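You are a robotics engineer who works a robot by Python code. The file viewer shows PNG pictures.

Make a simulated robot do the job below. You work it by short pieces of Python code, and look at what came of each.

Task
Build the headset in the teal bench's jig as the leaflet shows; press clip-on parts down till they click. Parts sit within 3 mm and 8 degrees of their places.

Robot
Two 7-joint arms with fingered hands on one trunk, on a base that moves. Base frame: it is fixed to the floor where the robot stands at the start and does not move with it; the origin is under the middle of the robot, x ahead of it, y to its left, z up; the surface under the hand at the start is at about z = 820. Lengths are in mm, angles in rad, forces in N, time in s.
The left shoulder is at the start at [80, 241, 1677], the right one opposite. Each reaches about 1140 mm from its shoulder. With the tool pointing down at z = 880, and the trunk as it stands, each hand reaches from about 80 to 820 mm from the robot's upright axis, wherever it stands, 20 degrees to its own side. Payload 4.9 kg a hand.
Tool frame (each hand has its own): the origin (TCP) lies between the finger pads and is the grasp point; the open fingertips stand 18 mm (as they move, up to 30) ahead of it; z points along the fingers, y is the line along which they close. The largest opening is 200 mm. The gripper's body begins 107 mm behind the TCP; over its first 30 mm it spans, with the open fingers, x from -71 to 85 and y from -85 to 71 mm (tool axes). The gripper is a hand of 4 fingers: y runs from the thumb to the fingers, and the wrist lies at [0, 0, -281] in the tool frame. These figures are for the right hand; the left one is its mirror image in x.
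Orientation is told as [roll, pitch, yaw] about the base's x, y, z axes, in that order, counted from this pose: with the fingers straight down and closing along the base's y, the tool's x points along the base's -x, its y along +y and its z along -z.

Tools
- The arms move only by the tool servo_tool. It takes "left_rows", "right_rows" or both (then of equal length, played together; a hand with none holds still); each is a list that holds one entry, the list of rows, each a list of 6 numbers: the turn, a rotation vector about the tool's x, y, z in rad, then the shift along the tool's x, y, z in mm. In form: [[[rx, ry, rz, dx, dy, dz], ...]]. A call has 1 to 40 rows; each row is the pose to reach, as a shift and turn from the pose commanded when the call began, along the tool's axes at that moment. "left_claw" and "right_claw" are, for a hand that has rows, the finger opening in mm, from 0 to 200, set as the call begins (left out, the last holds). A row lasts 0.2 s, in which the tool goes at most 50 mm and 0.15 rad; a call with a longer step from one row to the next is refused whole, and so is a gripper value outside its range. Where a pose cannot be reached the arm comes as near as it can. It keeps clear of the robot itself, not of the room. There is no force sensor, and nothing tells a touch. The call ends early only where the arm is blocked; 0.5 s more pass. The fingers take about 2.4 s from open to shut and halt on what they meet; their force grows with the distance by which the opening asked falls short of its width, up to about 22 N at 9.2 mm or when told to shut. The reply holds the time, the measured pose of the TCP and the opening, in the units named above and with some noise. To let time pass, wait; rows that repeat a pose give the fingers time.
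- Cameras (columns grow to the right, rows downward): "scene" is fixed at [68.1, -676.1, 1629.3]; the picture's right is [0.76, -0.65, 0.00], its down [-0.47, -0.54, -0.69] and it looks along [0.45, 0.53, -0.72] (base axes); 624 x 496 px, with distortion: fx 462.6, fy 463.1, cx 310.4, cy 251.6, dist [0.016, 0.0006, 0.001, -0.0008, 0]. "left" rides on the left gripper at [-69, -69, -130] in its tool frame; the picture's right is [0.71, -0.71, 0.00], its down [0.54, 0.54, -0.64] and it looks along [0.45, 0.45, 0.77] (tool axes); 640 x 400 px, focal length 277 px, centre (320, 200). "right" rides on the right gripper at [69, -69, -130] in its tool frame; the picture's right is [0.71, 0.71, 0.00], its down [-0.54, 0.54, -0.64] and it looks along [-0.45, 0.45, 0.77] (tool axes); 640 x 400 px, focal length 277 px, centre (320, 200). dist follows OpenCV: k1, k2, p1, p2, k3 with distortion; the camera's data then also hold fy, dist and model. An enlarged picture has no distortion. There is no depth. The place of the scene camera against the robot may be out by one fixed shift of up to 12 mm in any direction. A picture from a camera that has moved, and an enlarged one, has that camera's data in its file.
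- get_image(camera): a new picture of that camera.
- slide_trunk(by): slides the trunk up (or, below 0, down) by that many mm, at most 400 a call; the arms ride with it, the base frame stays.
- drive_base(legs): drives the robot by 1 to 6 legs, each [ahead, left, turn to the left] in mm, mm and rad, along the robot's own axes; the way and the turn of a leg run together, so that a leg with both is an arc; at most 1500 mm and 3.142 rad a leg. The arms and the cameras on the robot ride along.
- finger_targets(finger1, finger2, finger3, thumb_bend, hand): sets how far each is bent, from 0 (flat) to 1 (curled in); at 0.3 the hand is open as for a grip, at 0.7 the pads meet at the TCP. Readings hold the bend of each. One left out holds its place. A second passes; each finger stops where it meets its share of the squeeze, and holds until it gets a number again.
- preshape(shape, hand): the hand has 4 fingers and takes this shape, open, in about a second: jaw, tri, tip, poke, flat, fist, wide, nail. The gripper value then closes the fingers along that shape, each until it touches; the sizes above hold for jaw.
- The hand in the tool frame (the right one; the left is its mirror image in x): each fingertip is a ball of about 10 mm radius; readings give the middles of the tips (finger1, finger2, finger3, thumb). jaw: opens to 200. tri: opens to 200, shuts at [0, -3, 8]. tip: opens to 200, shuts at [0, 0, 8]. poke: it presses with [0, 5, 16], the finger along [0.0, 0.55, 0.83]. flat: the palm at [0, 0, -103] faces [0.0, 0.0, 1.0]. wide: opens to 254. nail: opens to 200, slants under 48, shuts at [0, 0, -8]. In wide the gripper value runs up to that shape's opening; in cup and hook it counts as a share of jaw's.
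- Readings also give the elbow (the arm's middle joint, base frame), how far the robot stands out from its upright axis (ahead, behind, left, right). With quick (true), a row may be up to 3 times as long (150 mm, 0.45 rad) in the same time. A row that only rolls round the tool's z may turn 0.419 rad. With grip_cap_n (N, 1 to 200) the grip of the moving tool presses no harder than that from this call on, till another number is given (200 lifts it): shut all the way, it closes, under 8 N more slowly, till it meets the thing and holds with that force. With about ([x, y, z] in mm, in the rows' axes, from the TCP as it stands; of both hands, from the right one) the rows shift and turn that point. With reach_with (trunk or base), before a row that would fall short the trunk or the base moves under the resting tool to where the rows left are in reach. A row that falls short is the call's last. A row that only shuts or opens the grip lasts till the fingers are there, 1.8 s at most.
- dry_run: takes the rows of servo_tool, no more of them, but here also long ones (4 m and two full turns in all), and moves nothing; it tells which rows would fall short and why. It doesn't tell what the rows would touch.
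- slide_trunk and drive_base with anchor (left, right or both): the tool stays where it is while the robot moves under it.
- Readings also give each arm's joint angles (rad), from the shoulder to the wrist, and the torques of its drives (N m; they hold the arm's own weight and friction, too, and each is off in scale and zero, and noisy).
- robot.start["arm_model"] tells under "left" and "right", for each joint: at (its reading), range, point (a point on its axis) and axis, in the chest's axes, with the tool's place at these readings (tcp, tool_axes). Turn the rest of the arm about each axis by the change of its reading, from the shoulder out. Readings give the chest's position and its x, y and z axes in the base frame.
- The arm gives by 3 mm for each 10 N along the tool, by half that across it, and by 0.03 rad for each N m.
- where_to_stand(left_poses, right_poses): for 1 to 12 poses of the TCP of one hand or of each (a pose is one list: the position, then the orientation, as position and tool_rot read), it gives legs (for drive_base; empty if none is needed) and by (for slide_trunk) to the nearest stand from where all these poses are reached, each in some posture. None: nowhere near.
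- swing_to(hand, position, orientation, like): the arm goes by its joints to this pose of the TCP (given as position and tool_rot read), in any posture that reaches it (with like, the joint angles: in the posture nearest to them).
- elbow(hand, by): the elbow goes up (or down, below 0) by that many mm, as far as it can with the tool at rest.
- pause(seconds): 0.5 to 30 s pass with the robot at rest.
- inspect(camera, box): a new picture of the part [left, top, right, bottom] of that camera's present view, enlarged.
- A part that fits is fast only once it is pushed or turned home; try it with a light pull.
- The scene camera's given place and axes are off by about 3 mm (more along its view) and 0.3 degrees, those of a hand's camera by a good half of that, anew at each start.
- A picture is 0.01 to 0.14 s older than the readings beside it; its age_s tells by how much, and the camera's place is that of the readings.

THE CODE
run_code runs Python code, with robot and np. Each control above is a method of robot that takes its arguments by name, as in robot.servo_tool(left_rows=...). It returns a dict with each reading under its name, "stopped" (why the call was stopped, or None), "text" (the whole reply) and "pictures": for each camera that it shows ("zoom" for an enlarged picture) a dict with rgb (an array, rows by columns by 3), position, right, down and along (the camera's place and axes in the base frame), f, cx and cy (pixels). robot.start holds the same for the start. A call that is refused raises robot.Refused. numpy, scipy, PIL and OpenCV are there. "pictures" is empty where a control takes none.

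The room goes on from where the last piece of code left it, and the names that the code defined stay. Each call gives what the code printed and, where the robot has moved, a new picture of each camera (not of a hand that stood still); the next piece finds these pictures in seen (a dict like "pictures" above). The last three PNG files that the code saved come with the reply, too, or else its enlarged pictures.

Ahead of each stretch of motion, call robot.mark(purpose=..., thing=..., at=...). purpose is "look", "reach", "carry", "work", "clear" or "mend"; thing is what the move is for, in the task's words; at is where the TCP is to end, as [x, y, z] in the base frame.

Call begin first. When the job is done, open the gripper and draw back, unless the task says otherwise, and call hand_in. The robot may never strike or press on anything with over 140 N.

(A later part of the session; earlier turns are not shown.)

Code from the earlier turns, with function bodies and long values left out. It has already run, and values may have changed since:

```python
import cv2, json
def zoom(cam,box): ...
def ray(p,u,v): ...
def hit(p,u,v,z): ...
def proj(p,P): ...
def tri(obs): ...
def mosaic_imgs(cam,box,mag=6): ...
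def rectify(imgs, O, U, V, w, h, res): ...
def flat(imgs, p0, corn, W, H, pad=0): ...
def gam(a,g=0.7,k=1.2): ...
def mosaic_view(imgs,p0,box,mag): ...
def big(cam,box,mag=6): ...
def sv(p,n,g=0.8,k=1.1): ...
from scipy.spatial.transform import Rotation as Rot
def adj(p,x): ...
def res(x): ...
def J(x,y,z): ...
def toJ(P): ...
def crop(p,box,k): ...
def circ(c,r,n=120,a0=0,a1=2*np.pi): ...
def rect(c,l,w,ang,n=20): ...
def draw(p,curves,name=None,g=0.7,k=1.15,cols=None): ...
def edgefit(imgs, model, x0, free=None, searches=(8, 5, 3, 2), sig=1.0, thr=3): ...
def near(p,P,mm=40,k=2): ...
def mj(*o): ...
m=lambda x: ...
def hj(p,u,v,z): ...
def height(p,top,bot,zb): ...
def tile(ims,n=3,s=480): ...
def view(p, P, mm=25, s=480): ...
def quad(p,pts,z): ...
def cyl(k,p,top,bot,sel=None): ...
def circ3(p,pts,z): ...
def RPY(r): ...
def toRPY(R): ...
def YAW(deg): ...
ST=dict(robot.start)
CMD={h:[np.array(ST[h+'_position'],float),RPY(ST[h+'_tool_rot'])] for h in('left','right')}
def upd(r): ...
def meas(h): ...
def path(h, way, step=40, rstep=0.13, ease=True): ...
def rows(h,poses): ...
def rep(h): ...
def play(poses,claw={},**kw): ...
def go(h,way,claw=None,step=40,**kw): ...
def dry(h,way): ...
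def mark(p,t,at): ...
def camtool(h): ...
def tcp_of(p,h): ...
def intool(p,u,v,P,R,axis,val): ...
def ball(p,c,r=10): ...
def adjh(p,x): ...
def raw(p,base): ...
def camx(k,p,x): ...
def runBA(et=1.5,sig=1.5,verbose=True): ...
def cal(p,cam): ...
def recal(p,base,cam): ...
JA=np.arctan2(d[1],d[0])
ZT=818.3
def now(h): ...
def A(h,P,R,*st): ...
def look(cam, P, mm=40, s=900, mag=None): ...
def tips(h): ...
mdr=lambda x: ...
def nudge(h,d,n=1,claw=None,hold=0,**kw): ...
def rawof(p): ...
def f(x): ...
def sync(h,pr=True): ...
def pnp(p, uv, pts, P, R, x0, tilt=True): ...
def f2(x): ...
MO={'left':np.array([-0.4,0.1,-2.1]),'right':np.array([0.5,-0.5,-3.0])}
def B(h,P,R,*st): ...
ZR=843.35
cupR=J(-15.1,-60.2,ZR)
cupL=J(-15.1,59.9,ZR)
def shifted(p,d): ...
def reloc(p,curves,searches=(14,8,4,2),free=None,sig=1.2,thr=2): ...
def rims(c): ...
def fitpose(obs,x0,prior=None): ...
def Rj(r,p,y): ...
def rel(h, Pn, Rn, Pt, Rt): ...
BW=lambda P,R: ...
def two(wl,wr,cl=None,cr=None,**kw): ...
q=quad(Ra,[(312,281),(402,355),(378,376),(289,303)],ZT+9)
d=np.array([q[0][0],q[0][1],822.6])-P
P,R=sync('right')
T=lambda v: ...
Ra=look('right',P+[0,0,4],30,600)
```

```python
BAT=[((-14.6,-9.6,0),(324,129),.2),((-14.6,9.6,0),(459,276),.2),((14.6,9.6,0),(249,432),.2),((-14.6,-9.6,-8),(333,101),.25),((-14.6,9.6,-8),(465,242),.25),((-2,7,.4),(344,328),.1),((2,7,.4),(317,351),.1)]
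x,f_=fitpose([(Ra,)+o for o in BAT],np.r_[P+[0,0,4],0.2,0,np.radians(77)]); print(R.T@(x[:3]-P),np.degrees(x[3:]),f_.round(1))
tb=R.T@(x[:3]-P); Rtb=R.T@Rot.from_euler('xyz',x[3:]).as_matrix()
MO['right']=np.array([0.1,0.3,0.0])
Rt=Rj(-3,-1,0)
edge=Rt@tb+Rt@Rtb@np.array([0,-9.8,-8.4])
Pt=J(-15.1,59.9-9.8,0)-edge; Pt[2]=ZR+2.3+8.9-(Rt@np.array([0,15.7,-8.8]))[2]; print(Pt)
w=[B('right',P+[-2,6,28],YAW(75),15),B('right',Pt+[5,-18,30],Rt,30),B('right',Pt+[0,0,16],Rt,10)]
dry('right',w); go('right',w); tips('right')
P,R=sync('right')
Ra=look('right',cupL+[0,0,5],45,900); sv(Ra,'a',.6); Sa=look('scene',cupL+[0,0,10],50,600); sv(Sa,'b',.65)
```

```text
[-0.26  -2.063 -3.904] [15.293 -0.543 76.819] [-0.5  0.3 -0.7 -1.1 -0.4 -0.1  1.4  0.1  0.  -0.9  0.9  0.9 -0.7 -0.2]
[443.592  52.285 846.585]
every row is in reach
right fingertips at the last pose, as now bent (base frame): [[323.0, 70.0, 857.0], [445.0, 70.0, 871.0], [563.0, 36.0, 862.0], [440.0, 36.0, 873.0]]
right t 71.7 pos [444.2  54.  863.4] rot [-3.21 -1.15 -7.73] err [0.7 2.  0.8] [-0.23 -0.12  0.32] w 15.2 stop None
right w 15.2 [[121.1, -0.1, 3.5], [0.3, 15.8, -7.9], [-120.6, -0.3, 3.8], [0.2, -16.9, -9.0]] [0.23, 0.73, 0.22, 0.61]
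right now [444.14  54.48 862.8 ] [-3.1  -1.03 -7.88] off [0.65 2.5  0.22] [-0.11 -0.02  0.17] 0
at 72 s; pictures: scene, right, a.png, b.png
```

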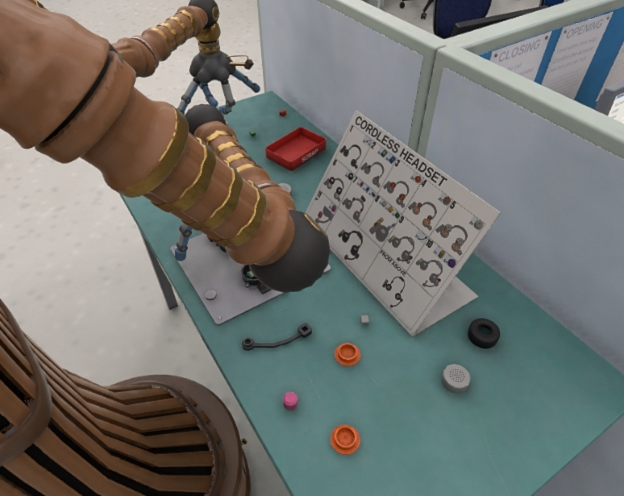

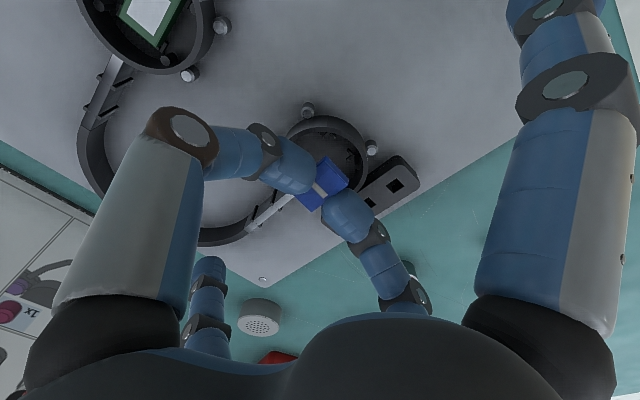

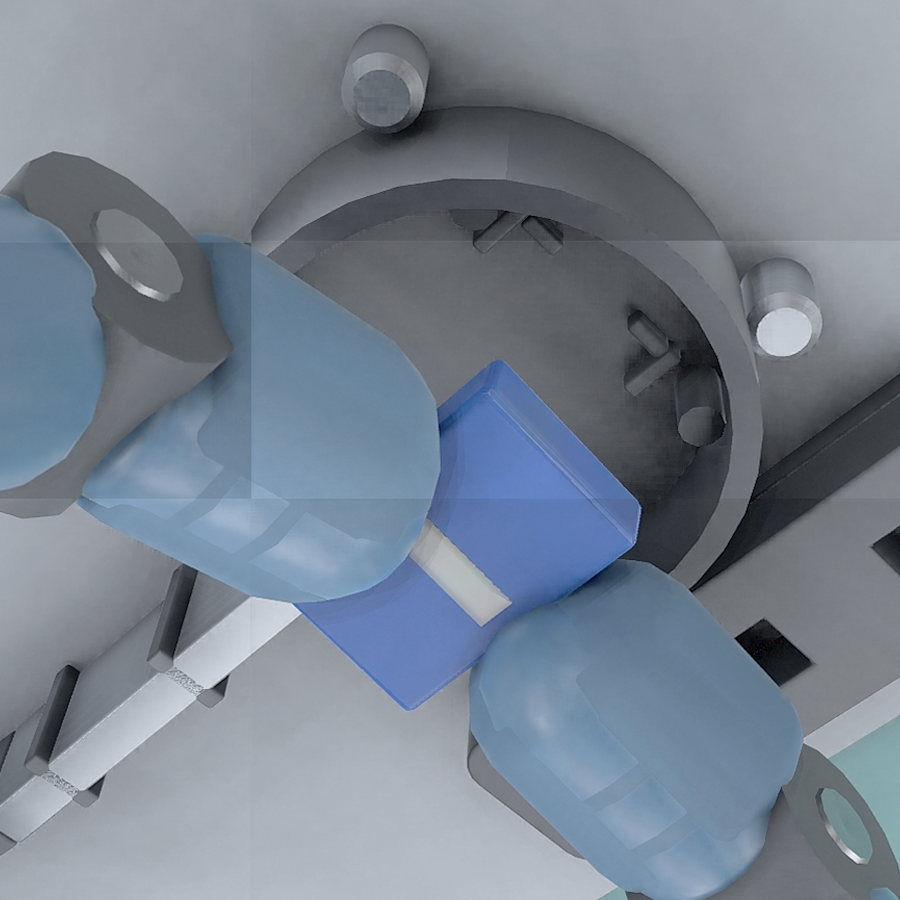

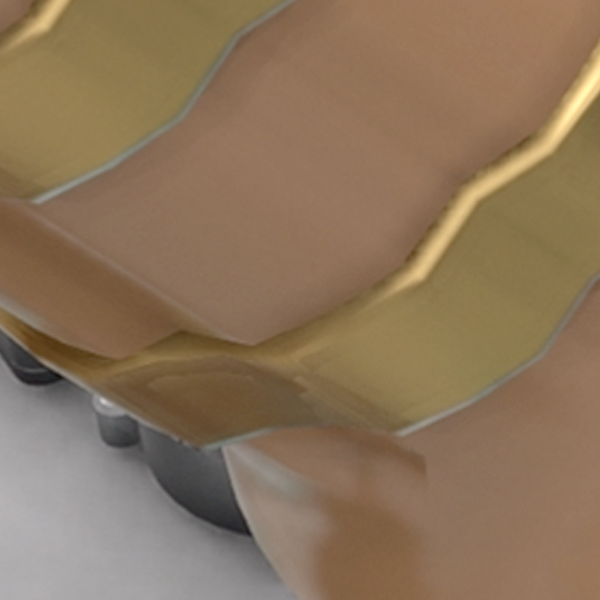

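```python
Rr=reloc(Ra,rims(cupL),searches=(25,14,8,4,2))
Pn=P+Rr['position']-Ra['position']
uv=[(490,388),(638,543),(409,711),(499,358),(642,505),(511,601),(482,627)]
x,f_=fitpose([(Rr,o[0],u,o[2]) for o,u in zip(BAT,uv)],np.r_[Pn+[0,0,4],0.2,0,JA]); print(R.T@(x[:3]-Pn),np.degrees(x[3:]),f_.round(1))
tb2=R.T@(x[:3]-Pn); Rtb=R.T@Rot.from_euler('xyz',x[3:]).as_matrix()
edge=R@tb2+R@Rtb@np.array([0,-9.8,-8.4])
Pt2=J(-15.1,59.9-9.8,0)-edge; Pt2[2]=Pt[2]; print(Pn,Pt2)
draw(Rr,rims(cupL)+[rect(cupL+[0,0,-12.5],31,21,JA)],'a',.6)
nudge('right',Pt2-Pn+[0,0,1],n=5); tips('right'); print(ST['right_joint torques'])
P,R=sync('right')
Ra=look('right',cupL,45,800); Rr=reloc(Ra,rims(cupL)); Pn=P+Rr['position']-Ra['position']; print(Pn-Pt2)
draw(Rr,rims(cupL)+[Pn+R@tb2+rect([0,0,0],29.2,19.2,0)@(R@Rtb).T],'b',.6);
```

```text
reloc [-3.2  -1.39  6.21] (0.62, 54, 77)
[-0.075 -1.62  -3.678] [10.359 -1.17  -8.021] [-0.5  0.4 -1.5 -0.2 -0.7  0.7  1.  -0.8 -0.3 -0.4  1.5  1.1 -0.4 -1.1]
[440.934  53.089 869.018] [443.797  52.15  846.585]
right t 73.0 pos [445.9  53.8 845.6] rot [-3.09 -1.09 -7.85] err [-0.5  2.8  4.4] [-0.11 -0.07  0.2 ] w 15.4 stop None
right w 15.4 [[121.1, -0.1, 3.5], [0.2, 14.8, -8.6], [-122.4, 0.0, 3.7], [0.1, -17.6, -8.3]] [0.23, 0.73, 0.22, 0.61]
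[-2.05, 15.93, 9.07, 10.02, 0.37, -0.34, -0.42]
right now [446.9   53.79 844.02] [-2.98 -1.18 -7.75] off [0.54 2.75 2.87] [-0.01 -0.18  0.3 ] 0
reloc [-0.22  0.23  1.76] (0.74, 41, 61)
[ 2.882  1.874 -0.801]
at 73 s; pictures: scene, right, a.png, b.png
```

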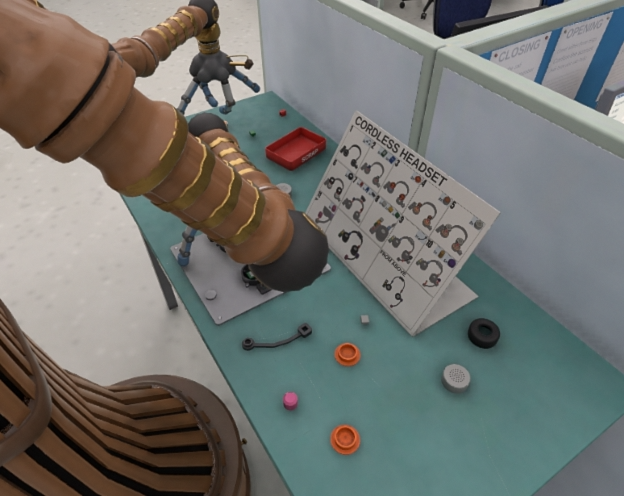

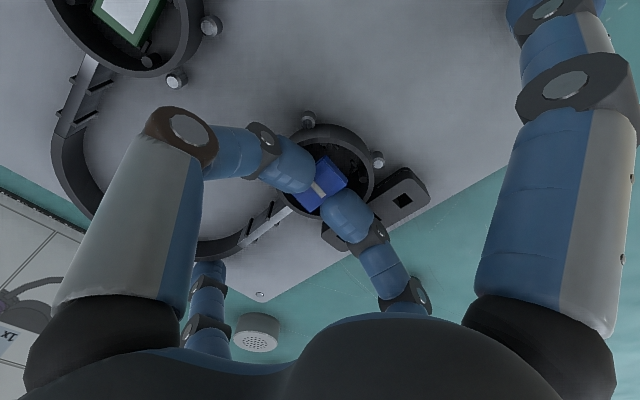

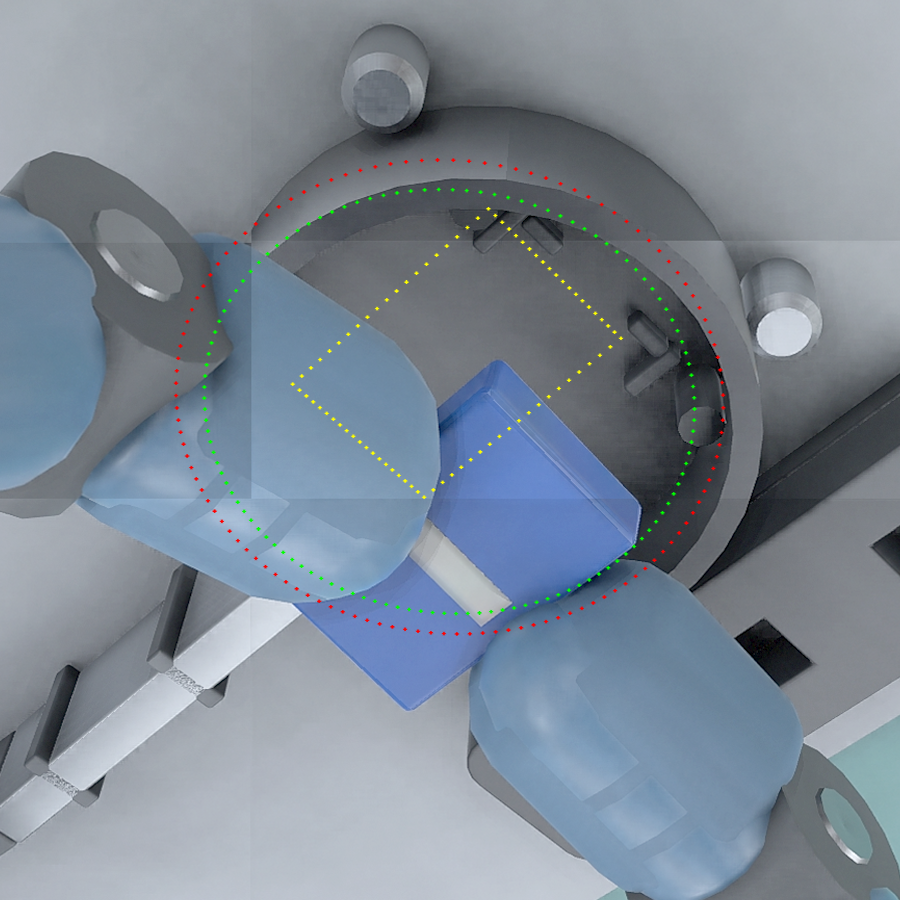

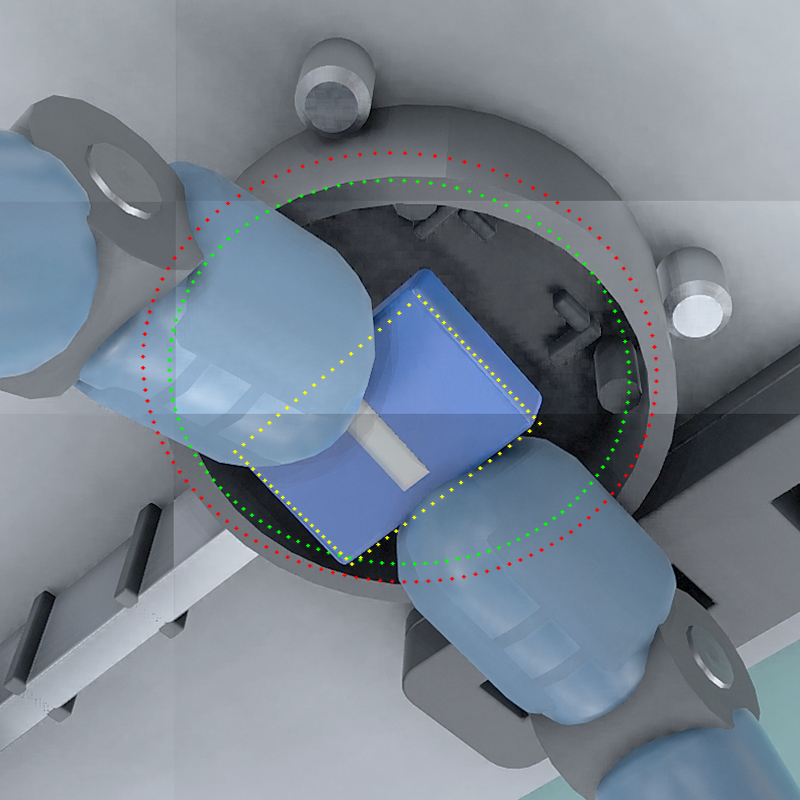

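```python
def gsearch(p,curves,rng=(7,7,4),step=(.5,.5,1.),sig=2.0,clip=3.0):
    g=gam(p['rgb'],0.6,1.0).astype(np.float32); g=cv2.GaussianBlur(g,(0,0),sig)
    gx=cv2.Sobel(g,cv2.CV_32F,1,0)/8; gy=cv2.Sobel(g,cv2.CV_32F,0,1)/8
    pts=np.concatenate(curves); N=[]
    for c in curves:
        t=np.gradient(proj(p,c),axis=0); t/=np.linalg.norm(t,axis=1)[:,None]+1e-9; N.append(np.stack([-t[:,1],t[:,0]],1))
    N=np.concatenate(N); H,W=g.shape[:2]
    ax=[np.arange(-r,r+1e-6,s) if r>0 else np.array([0.]) for r,s in zip(rng,step)]
    D=np.stack(np.meshgrid(*ax,indexing='ij'),-1).reshape(-1,3); sc=np.zeros(len(D))
    for i in range(0,len(D),1000):
        uv=proj(p,pts[None]+D[i:i+1000,None]); u=np.clip(uv[...,0].astype(int),0,W-1); v=np.clip(uv[...,1].astype(int),0,H-1)
        a=np.linalg.norm(gx[v,u]*N[None,:,:1]+gy[v,u]*N[None,:,1:],axis=-1); b=np.linalg.norm(-gx[v,u]*N[None,:,1:]+gy[v,u]*N[None,:,:1],axis=-1)
        sc[i:i+1000]=np.clip(a-3*b,0,clip).mean(1)
    return D[np.argmax(sc)],sc.max()
def reloc(p,curves,rng=(7,7,5),free=None,thr=2,pr=True):
    d,s=gsearch(p,curves,rng)
    x,e=edgefit([p],lambda x:[c+x for c in curves],d,free=free,searches=(5,3,2),sig=1.2,thr=thr)
    if pr: print('reloc',(-x).round(2),e,round(s,2))
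    q=shifted(p,-x); q['fit']=e; q['d']=-x; return q
Rr=reloc(Ra,rims(cupL)); Pn=P+Rr['d']; print(Pn-Pt2)
draw(Rr,rims(cupL)+[rect(cupL+[0,0,-12.5],31,21,JA),Pn+R@tb2+rect([0,0,0],29.2,19.2,0)@(R@Rtb).T],'b',.6);
```

```text
reloc [ 0.01 -2.3  -0.64] (0.23, 144, 147) 1.46
[ 3.113 -0.659 -3.205]
at 73 s; pictures: b.png
```

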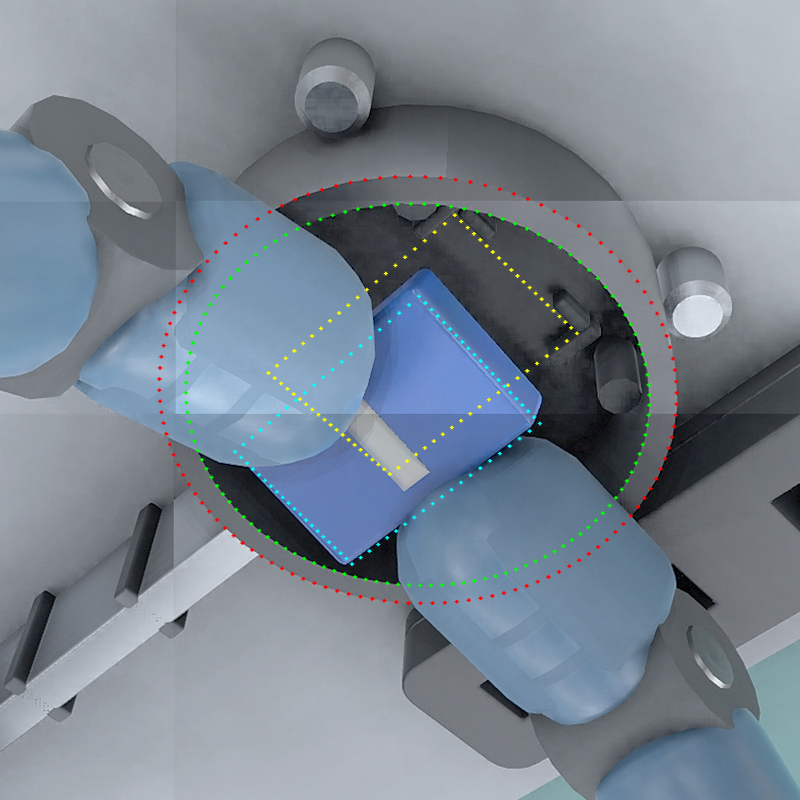

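```python
nudge('right',[0,0,4.0],n=1)
nudge('right',[-3.1,0.66,0],n=2); tips('right'); print(ST['right_joint torques'])
P,R=sync('right')
Ra=look('right',cupL,35,800); Rr=reloc(Ra,rims(cupL)); Pn=P+Rr['d']; print(Pn-Pt2)
draw(Rr,rims(cupL)+[rect(cupL+[0,0,-12.5],31,21,JA)],'b',.6);
```

```text
right t 73.5 pos [446.6  53.1 845.3] rot [-3.09 -1.03 -7.85] err [0.2 2.1 0.1] [-0.1  -0.02  0.2 ] w 15.0 stop None
right t 74.3 pos [442.7  53.4 845.6] rot [-3.27 -1.09 -7.85] err [-0.6  1.7  0.4] [-0.28 -0.05  0.2 ] w 15.0 stop None
right w 15.0 [[121.1, -0.1, 3.5], [-0.2, 14.6, -8.1], [-122.8, 0.6, 3.2], [-0.4, -17.9, -8.6]] [0.23, 0.73, 0.21, 0.61]
[-2.51, 15.93, 10.6, 13.59, 0.65, -0.48, -0.35]
right now [443.96  51.   845.52] [-3.14 -1.08 -7.8 ] off [ 0.71 -0.71  0.37] [-0.15 -0.06  0.25] 0
reloc [ 0.14  0.14 -0.28] (0.22, 141, 146) 1.52
[ 0.307 -1.011 -1.34 ]
at 74 s; pictures: scene, b.png
```

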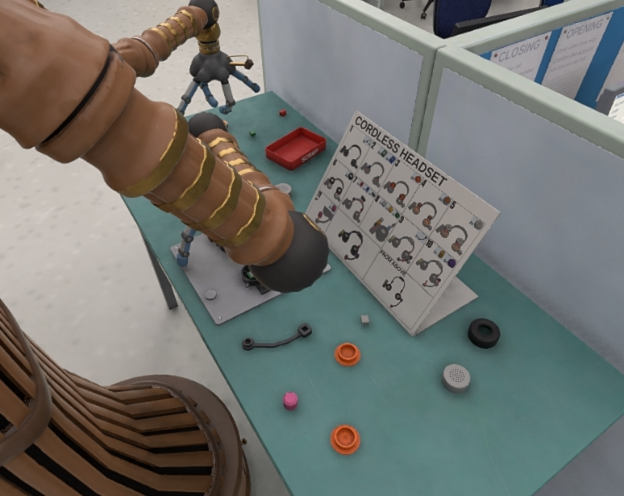

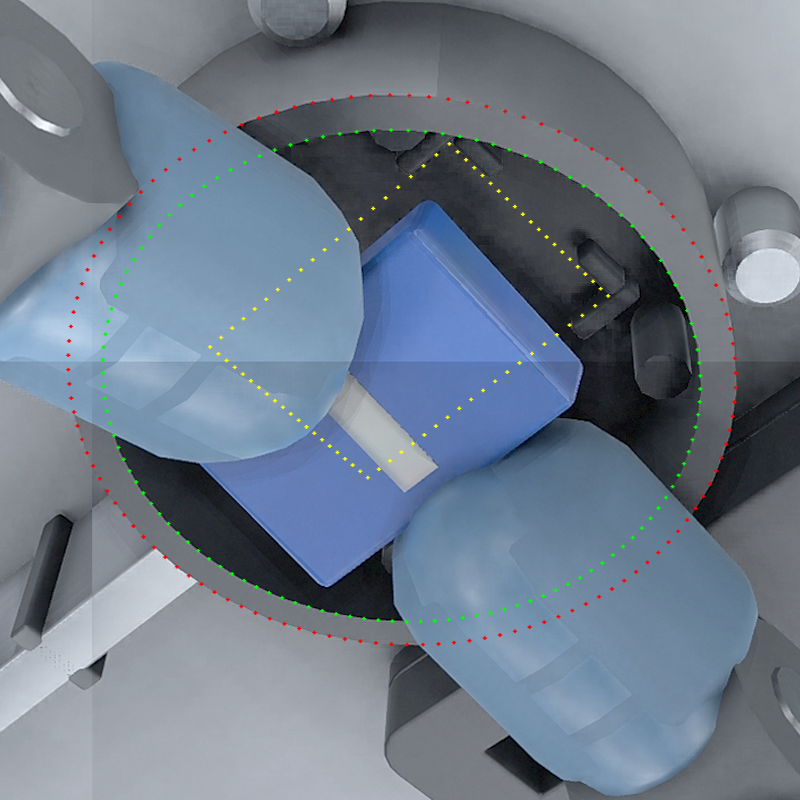

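```python
uv=[(416,228),(575,406),(324,589),(429,199),(584,367),(438,466),(405,492)]
x,f_=fitpose([(Rr,o[0],u,o[2]) for o,u in zip(BAT,uv)],np.r_[Pn+[0,0,4],0.2,0,JA],prior=lambda x:[(x[2]-Pn[2]-3.8)/0.4]); print(R.T@(x[:3]-Pn),np.degrees(x[3:]),f_.round(1))
edge=x[:3]+Rot.from_euler('xyz',x[3:]).as_matrix()@[0,-9.8,-8.4]
d=J(-15.1,59.9-9.8,0)-edge; d[2]=-0.8; print(toJ(edge)-toJ(cupL),d)
assert np.linalg.norm(d[:2])<2.5
nudge('right',d,n=1)
P,R=sync('right')
Ra=look('right',cupL,35,800); Rr=reloc(Ra,rims(cupL)); Pn2=P+Rr['d']; print('moved',Pn2-Pn)
sv(view(Rr,cupL,35,300),'a')
```

```text
[-0.148 -2.218 -3.722] [13.88  -1.429 -8.207] [-0.1  0.4 -1.1 -1.3 -0.3 -0.3  1.6 -0.3 -0.3 -0.7  0.6  0.6 -0.3  0.4  0.1]
[  0.551 -10.719  -4.768] [-0.416  0.988 -0.8  ]
right t 74.8 pos [443.   53.7 845.4] rot [-3.32 -1.15 -7.96] err [0.2 1.  1. ] [-0.34 -0.1   0.09] w 15.0 stop None
right now [443.02  53.11 844.63] [-3.28 -1.05 -8.  ] off [0.19 0.42 0.28] [-0.28 -0.01  0.06] 0
reloc [ 0.34 -0.89  0.18] (0.26, 139, 151) 1.54
moved [-0.742  1.083 -0.439]
at 75 s; pictures: scene, a.png
```

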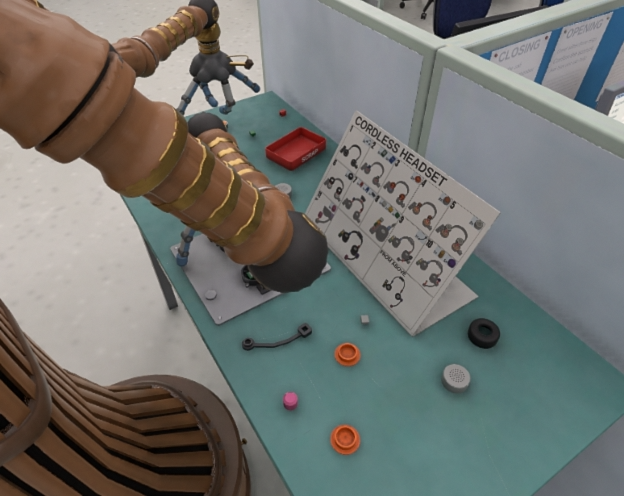

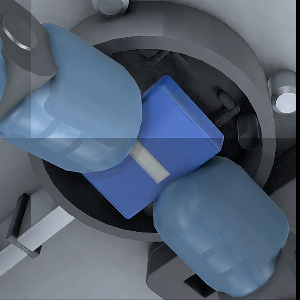

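```python
mark('clear','blue battery',Pn2+[0,0,25])
nudge('right',[0,0,0],claw=28,grip_cap_n=8); tips('right')
nudge('right',[0,0,25],n=2); tips('right')
P,R=sync('right')
Ra=look('right',cupL+[0,0,-6],38,800); Rr=reloc(Ra,rims(cupL))
draw(Rr,rims(cupL)+[rect(cupL+[0,0,-6.4],29.2,19.2,JA)],'b',.6);
```

```text
right t 76.3 pos [442.9  53.5 845.4] rot [-3.27 -0.97 -8.25] err [0.1 0.8 1. ] [-0.26  0.06 -0.2 ] w 29.8 stop None
right w 29.8 [[144.1, -0.7, -12.0], [-0.3, 23.2, -8.7], [-145.1, 0.2, -11.9], [0.2, -25.4, -8.5]] [0.0, 0.71, 0.0, 0.59]
right t 77.2 pos [442.8  55.1 870.4] rot [-3.27 -0.97 -8.25] err [-0.   2.4  1. ] [-0.26  0.06 -0.2 ] w 28.9 stop None
right w 28.9 [[146.3, 0.8, -13.2], [-0.1, 25.5, -7.9], [-145.1, 0.2, -11.9], [0.2, -25.4, -8.5]] [0.0, 0.7, 0.0, 0.59]
right now [443.05  54.19 869.46] [-3.24 -1.04 -8.16] off [0.22 1.5  0.11] [-0.24 -0.   -0.11] 0
reloc [-0.44 -2.64 -0.25] (0.26, 182, 183) 1.93
at 77 s; pictures: scene, right, b.png
```

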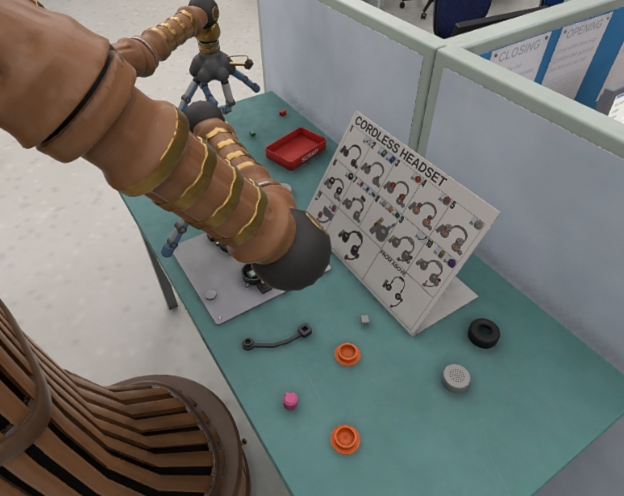

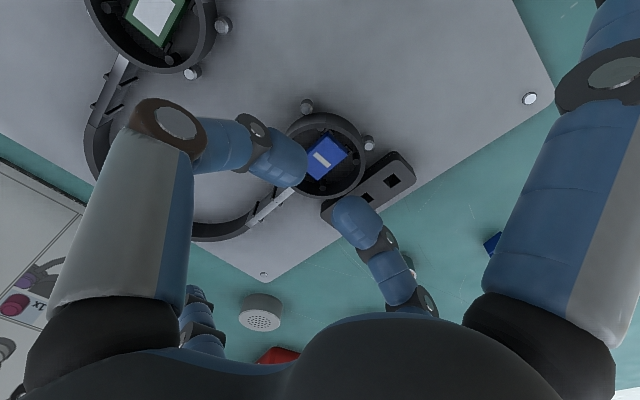

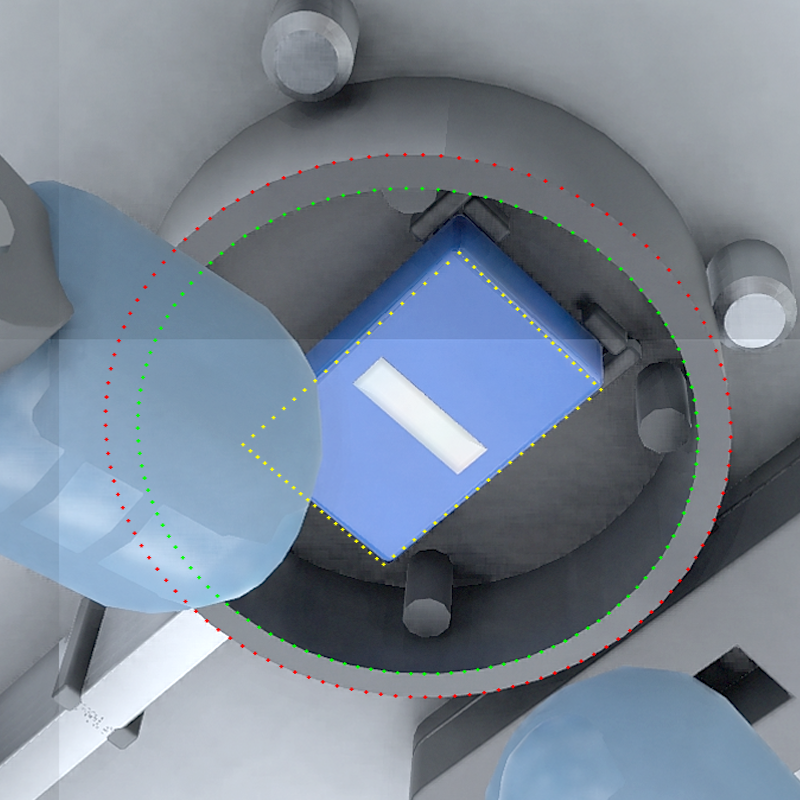

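```python
MO['right']=np.array([-0.2,-1.0,-0.15]); Rd=Rj(0,0,0)
mark('work','blue battery',cupL+[0,-5,10])
go('right',[B('right',cupL+[-0.7,-5,45],Rd,20)],grip_cap_n=200)
r=upd(robot.preshape(shape='poke',hand='right')); tips('right')
go('right',[B('right',cupL+[-0.7,-5,17],Rd,10)]); tips('right'); print(ST['right_joint torques'])
P,R=sync('right'); T=lambda v:P+R@np.array(v,float)
Ra=look('right',cupL,60,700); draw(Ra,rims(cupL)+[ball(Ra,T(v)) for v in ST['right_fingertips']],'b',.6);
```

```text
right t 78.1 pos [444.3  48.9 891.1] rot [-0.06  0.11 -8.19] err [0.7 0.5 2.6] [-0.04  0.12 -0.14] w 28.9 stop None
right w 0.1 [[32.2, 0.4, -36.6], [0.7, 32.2, -36.4], [-31.1, -0.3, -34.6], [0.5, 6.2, 5.1]] [0.76, 0.75, 0.75, 0.83]
right t 80.7 pos [442.2  48.8 860.2] rot [-0.17  0.11 -8.08] err [-1.4  0.4 -0.3] [-0.15  0.14 -0.02] w 0.1 stop None
right w 0.1 [[34.2, -0.3, -39.2], [0.1, 34.6, -39.5], [-34.2, 0.0, -37.9], [-0.6, -0.3, 6.9]] [0.75, 0.75, 0.75, 0.8]
[-2.66, 16.19, 10.96, 13.01, 0.39, 0.2, -0.53]
right now [443.15  48.11 861.25] [-0.16  0.05 -8.04] off [-0.41 -0.25  0.75] [-0.15  0.07  0.01] 0
at 81 s; pictures: scene, right, b.png
```

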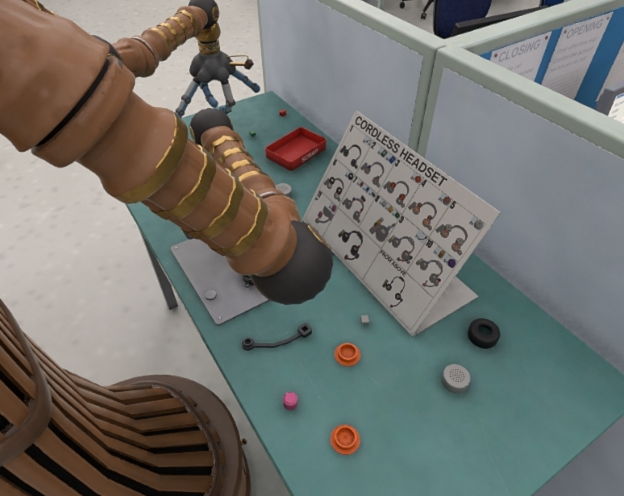

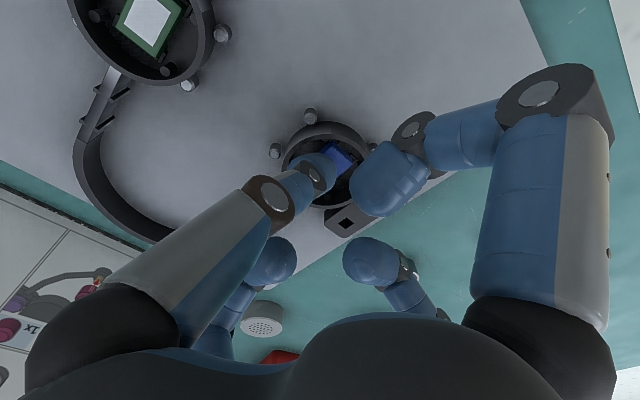

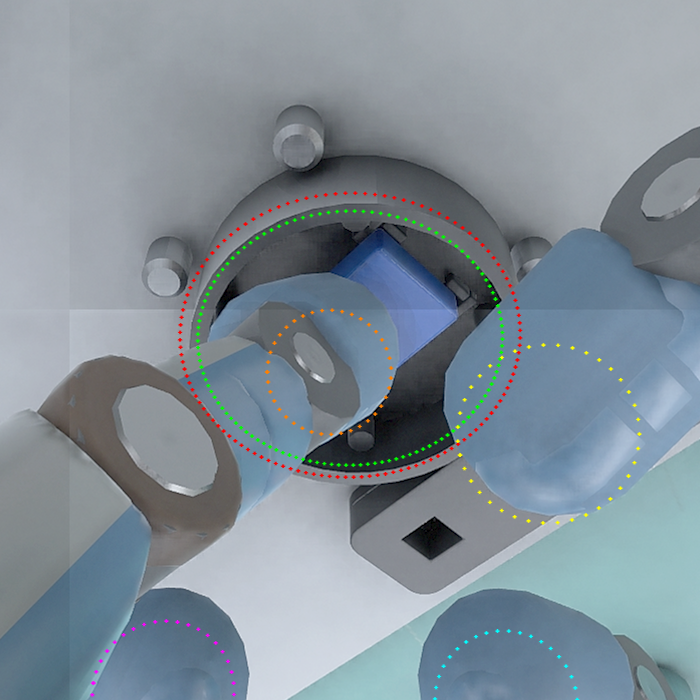

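```python
def tq(h): return np.array(ST[h+'_joint torques'])
t0=tq('right')
go('right',[B('right',cupL+[0,0.5,14],Rd,6),B('right',cupL+[0,0.5,6.5],Rd,2)]); tips('right'); print(tq('right')-t0)
P,R=sync('right')
mark('work','green board',cupR+[0,0,7])
go('right',[B('right',cupL+[0,0,32],Rd,14),B('right',cupR+[0,3,34],Rd,35),B('right',cupR+[0,0,16],Rd,9)]); t0=tq('right'); tips('right')
P,R=sync('right'); T=lambda v:P+R@np.array(v,float)
Ra=look('right',cupR,40,600); Rr=reloc(Ra,rims(cupR)); print(P+Rr['d']-cupR); draw(Rr,rims(cupR),'b',.6);
```

```text
right t 82.4 pos [442.3  56.3 854.9] rot [-0.06  0.11 -8.19] err [-2.   2.4  4.9] [-0.04  0.12 -0.14] w 0.1 stop None
right w 0.1 [[34.2, -0.3, -39.2], [0.1, 34.6, -39.5], [-34.2, 0.0, -37.9], [0.4, 4.1, 5.8]] [0.75, 0.75, 0.75, 0.82]
[-0.6  -2.14 -2.88 -4.08  0.04  0.56  0.  ]
right now [445.2   54.51 854.65] [ 0.02 -0.02 -8.18] off [0.95 0.64 4.65] [ 0.02 -0.02 -0.12] 1
right t 85.0 pos [426.4 -65.  860.9] rot [-0.06  0.11 -8.19] err [-1.   0.5  1.4] [-0.04  0.12 -0.14] w 0.1 stop None
right w 0.1 [[34.2, -0.3, -39.2], [0.1, 34.6, -39.5], [-34.2, 0.0, -37.9], [0.7, -0.9, 7.9]] [0.75, 0.75, 0.75, 0.79]
right now [426.76 -63.71 859.88] [ 0.04 -0.02 -8.22] off [-0.66  1.84  0.38] [ 0.04 -0.03 -0.17] 0
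reloc [-0.76 -3.9  -0.24] (0.24, 159, 166) 1.87
[-1.22  -1.06  16.283]
at 85 s; pictures: scene, right, b.png
```

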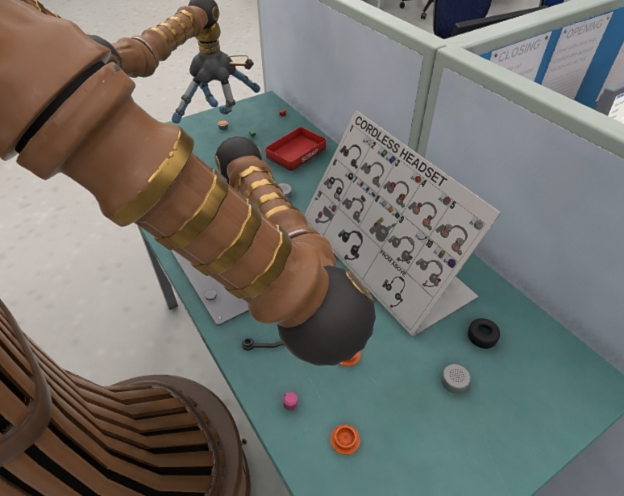

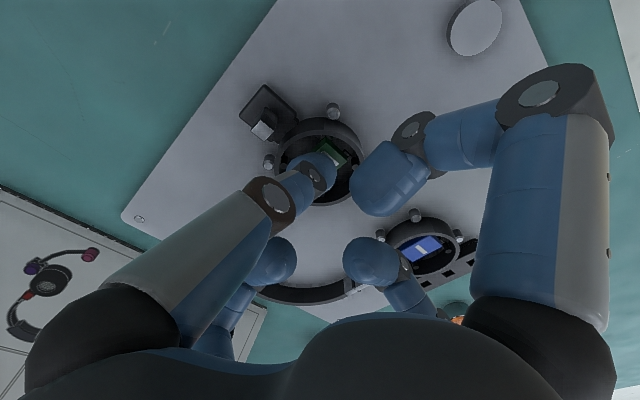

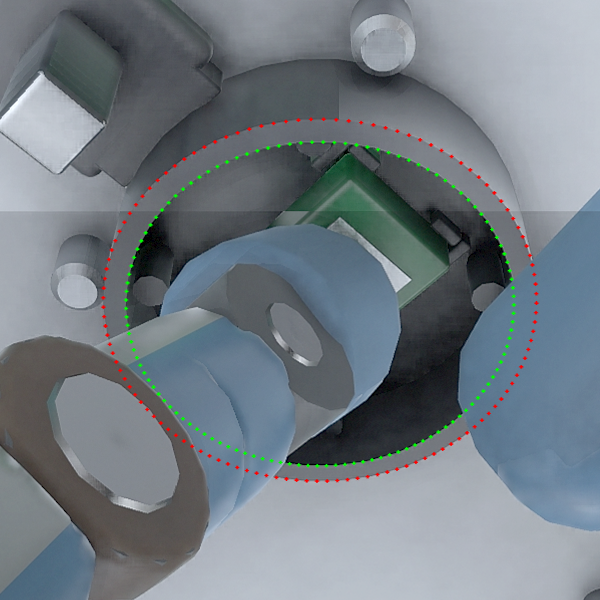

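```python
go('right',[B('right',cupR+[1,0,6.0],Rd,2.5)]); tips('right'); print(tq('right')-t0)
P,R=sync('right')
mark('reach','orange baffle',[443,-351,840])
go('right',[B('right',cupR+[0,0,40],Rd,17),B('right',[435,-150,900],Rd,40)])
r=upd(robot.preshape(shape='jaw',hand='right'))
go('right',[B('right',[443,-345,890],Rd,25),B('right',[443,-351,872],Rd,9)],claw=62); tips('right'); print(ST['right_joint angles'],ST['right_elbow'])
P,R=sync('right')
Ra=look('right',[443,-351,826],40,700); sv(Ra,'a')
Sa=look('scene',(cupR+cupL)/2,100,800); sv(Sa,'b',.65)
```

```text
right t 86.4 pos [428.1 -66.4 855.2] rot [-0.06  0.   -8.19] err [-0.3 -0.9  5.7] [-0.06  0.01 -0.14] w 0.1 stop None
right w 0.1 [[34.2, -0.3, -39.2], [0.1, 34.6, -39.5], [-34.2, 0.0, -37.9], [0.2, 3.9, 5.5]] [0.75, 0.75, 0.75, 0.81]
[-1.44 -2.46 -3.78 -3.19  0.22  1.04  0.  ]
right now [428.97 -66.2  854.87] [-0.08 -0.14 -8.21] off [ 0.55 -0.66  5.37] [-0.1  -0.13 -0.15] 0
right t 88.8 pos [ 435.8 -148.   901.7] rot [-0.06  0.11 -8.19] err [0.6 1.  1.6] [-0.04  0.12 -0.14] w 0.1 stop None
right t 92.5 pos [ 443.5 -350.4  871.5] rot [ 0.06  0.11 -8.19] err [ 0.3 -0.4 -0.6] [ 0.07  0.11 -0.14] w 62.6 stop None
right w 62.6 [[35.3, -0.3, 5.4], [0.1, 33.8, 6.3], [-35.3, 0.2, 6.3], [0.4, -39.6, 7.7]] [0.61, 0.61, 0.61, 0.57]
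[1.408, 1.112, -2.262, 1.979, 0.826, -1.213, -0.548] [174.8, -619.9, 1325.4]
right now [ 442.86 -349.54  871.74] [ 0.12 -0.   -8.15] off [-0.34  0.46 -0.41] [ 0.11 -0.02 -0.1 ] 0
at 93 s; pictures: scene, right, a.png, b.png
```

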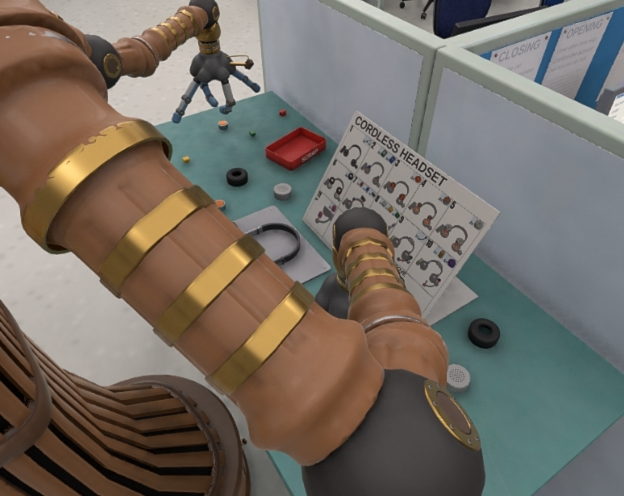

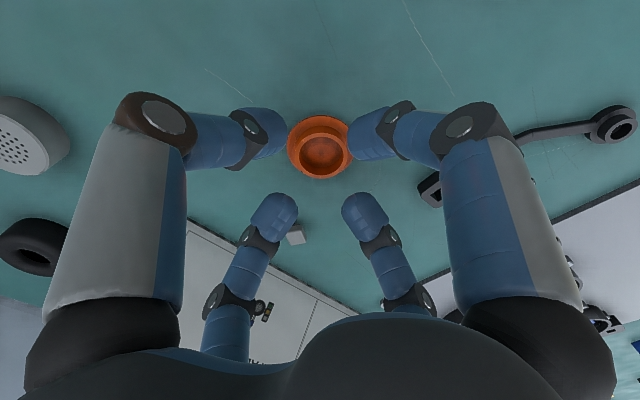

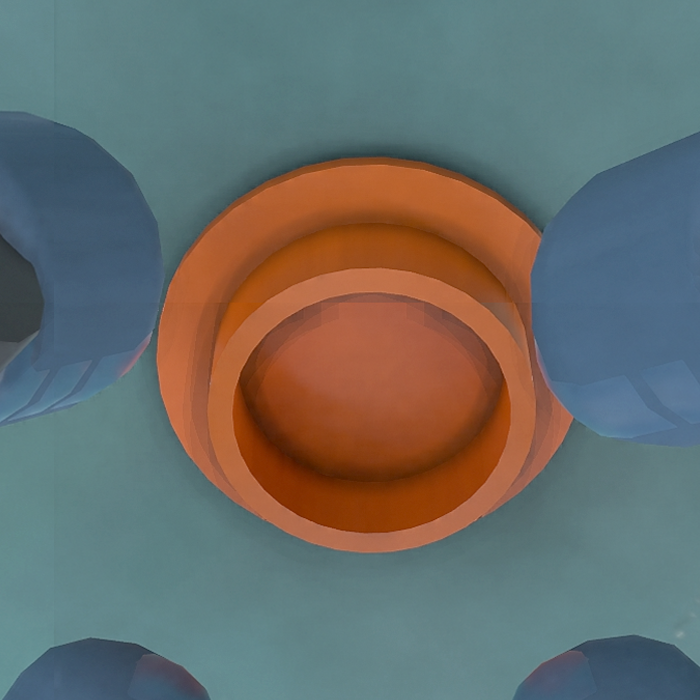

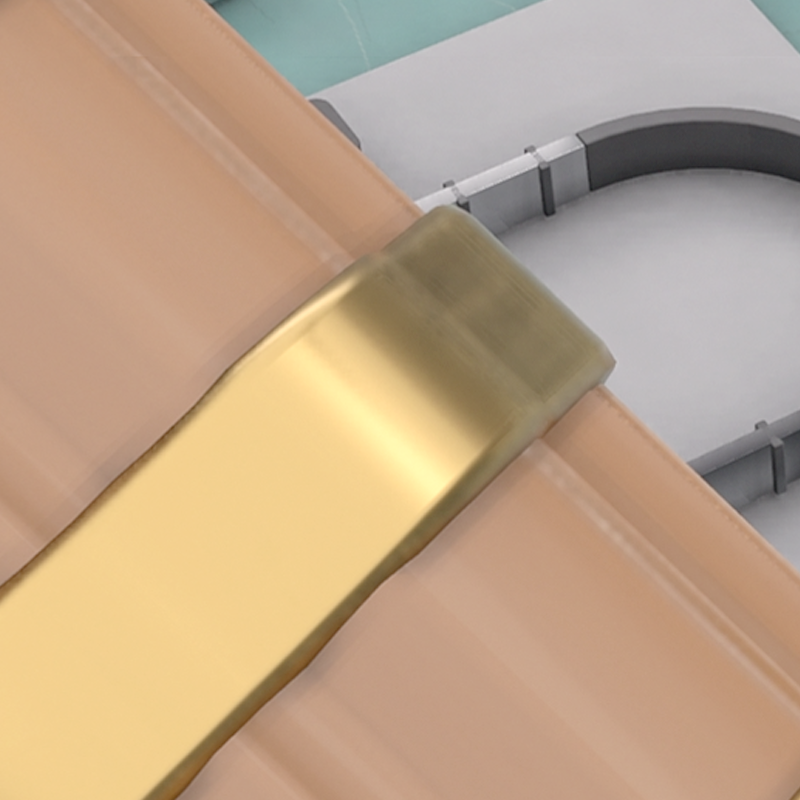

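```python
def mb(x): return [circ([x[0],x[1],ZT+x[2]],x[3]),circ([x[0],x[1],ZT+x[4]],x[5]),circ([x[0],x[1],ZT+x[4]],x[6]),circ([x[0],x[1],ZT+x[7]],x[3],40,np.radians(180),np.radians(260))]
c0=hit(Ra,371,411,ZT+12.5)
x,e=edgefit([Ra],mb,[c0[0],c0[1],2,25.5,12.5,18.8,15.8,0],free=[0,1,2,3,4,5,6],searches=(10,6,3,2)); print(x,e)
Ra2=look('right',P-[0,0,20],70,700); T=lambda v:P+R@np.array(v,float)
draw(Ra,mb(x),'a'); draw(Ra2,[ball(Ra2,T(v)) for v in ST['right_fingertips']],'b');
```

```text
[ 446.622 -345.165    0.154   25.98    12.192   18.781   15.908    0.   ] (0.23, 335, 356)
at 93 s; pictures: a.png, b.png
```

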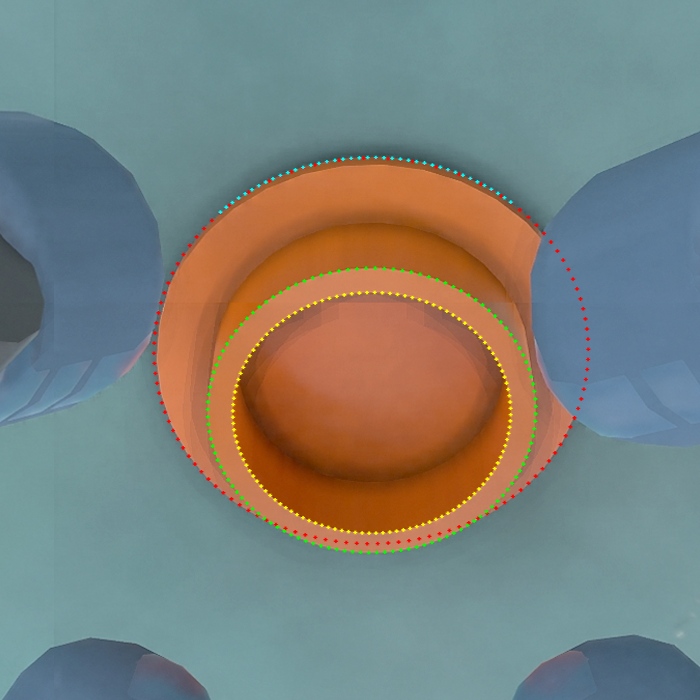

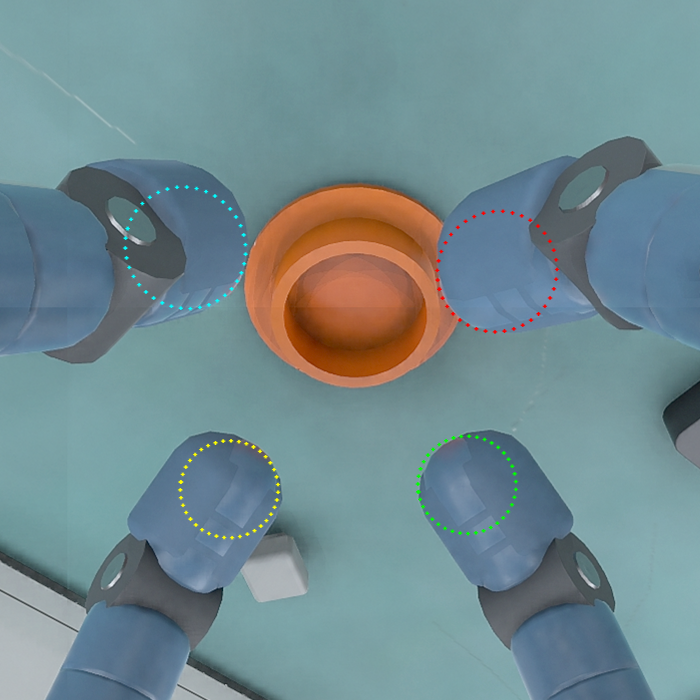

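```python
d=np.array([x[0],x[1],838.8])-P
go('right',[(CMD['right'][0]+d+[0,0,12],CMD['right'][1],8),(CMD['right'][0]+d,CMD['right'][1],4)]); tips('right')
nudge('right',[0,0,0],claw=0,grip_cap_n=9); tips('right')
P,R=sync('right'); T=lambda v:P+R@np.array(v,float)
Ra=look('right',[x[0],x[1],828],35,500); draw(Ra,[ball(Ra,T(v)) for v in ST['right_fingertips']],'a')
mark('carry','orange baffle',cupR+[0,0,20])
nudge('right',[0,0,16],n=3); tips('right')
P,R=sync('right'); T=lambda v:P+R@np.array(v,float)
Ra=look('right',P-[0,0,12],35,600); draw(Ra,[ball(Ra,T(v)) for v in ST['right_fingertips']],'b');
```

```text
right t 94.1 pos [ 446.5 -345.4  840.6] rot [ 0.06  0.11 -8.19] err [-0.5  0.2  1.4] [ 0.07  0.11 -0.14] w 61.8 stop None
right w 61.8 [[39.6, -1.1, 7.6], [0.4, 40.1, 8.3], [-40.1, -0.2, 8.2], [0.0, -41.0, 8.4]] [0.58, 0.58, 0.58, 0.58]
right t 95.8 pos [ 445.2 -343.8  841.5] rot [ 0.06  0.17 -8.19] err [-1.8  1.8  2.3] [ 0.08  0.16 -0.14] w 30.2 stop None
right w 30.2 [[24.4, -0.1, 9.4], [-1.0, 29.3, 8.6], [-29.1, 0.7, 9.1], [-1.0, -23.3, 8.1]] [0.64, 0.62, 0.62, 0.65]
right now [ 447.16 -344.75  839.12] [-0.03  0.12 -8.16] off [ 0.2   0.88 -0.09] [-0.01  0.12 -0.11] 0
right t 96.7 pos [ 445.4 -344.2  856. ] rot [ 0.06  0.   -8.08] err [-1.6  1.4  0.8] [ 0.06 -0.01 -0.02] w 29.7 stop None
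right w 29.7 [[23.7, 1.0, 8.1], [-1.0, 29.3, 8.6], [-28.6, -0.5, 8.7], [-0.8, -22.8, 7.3]] [0.64, 0.62, 0.63, 0.65]
right now [ 447.14 -345.63  854.31] [-0.04 -0.05 -8.17] off [ 0.18 -0.01 -0.9 ] [-0.05 -0.04 -0.11] 0
at 97 s; pictures: scene, right, a.png, b.png
```

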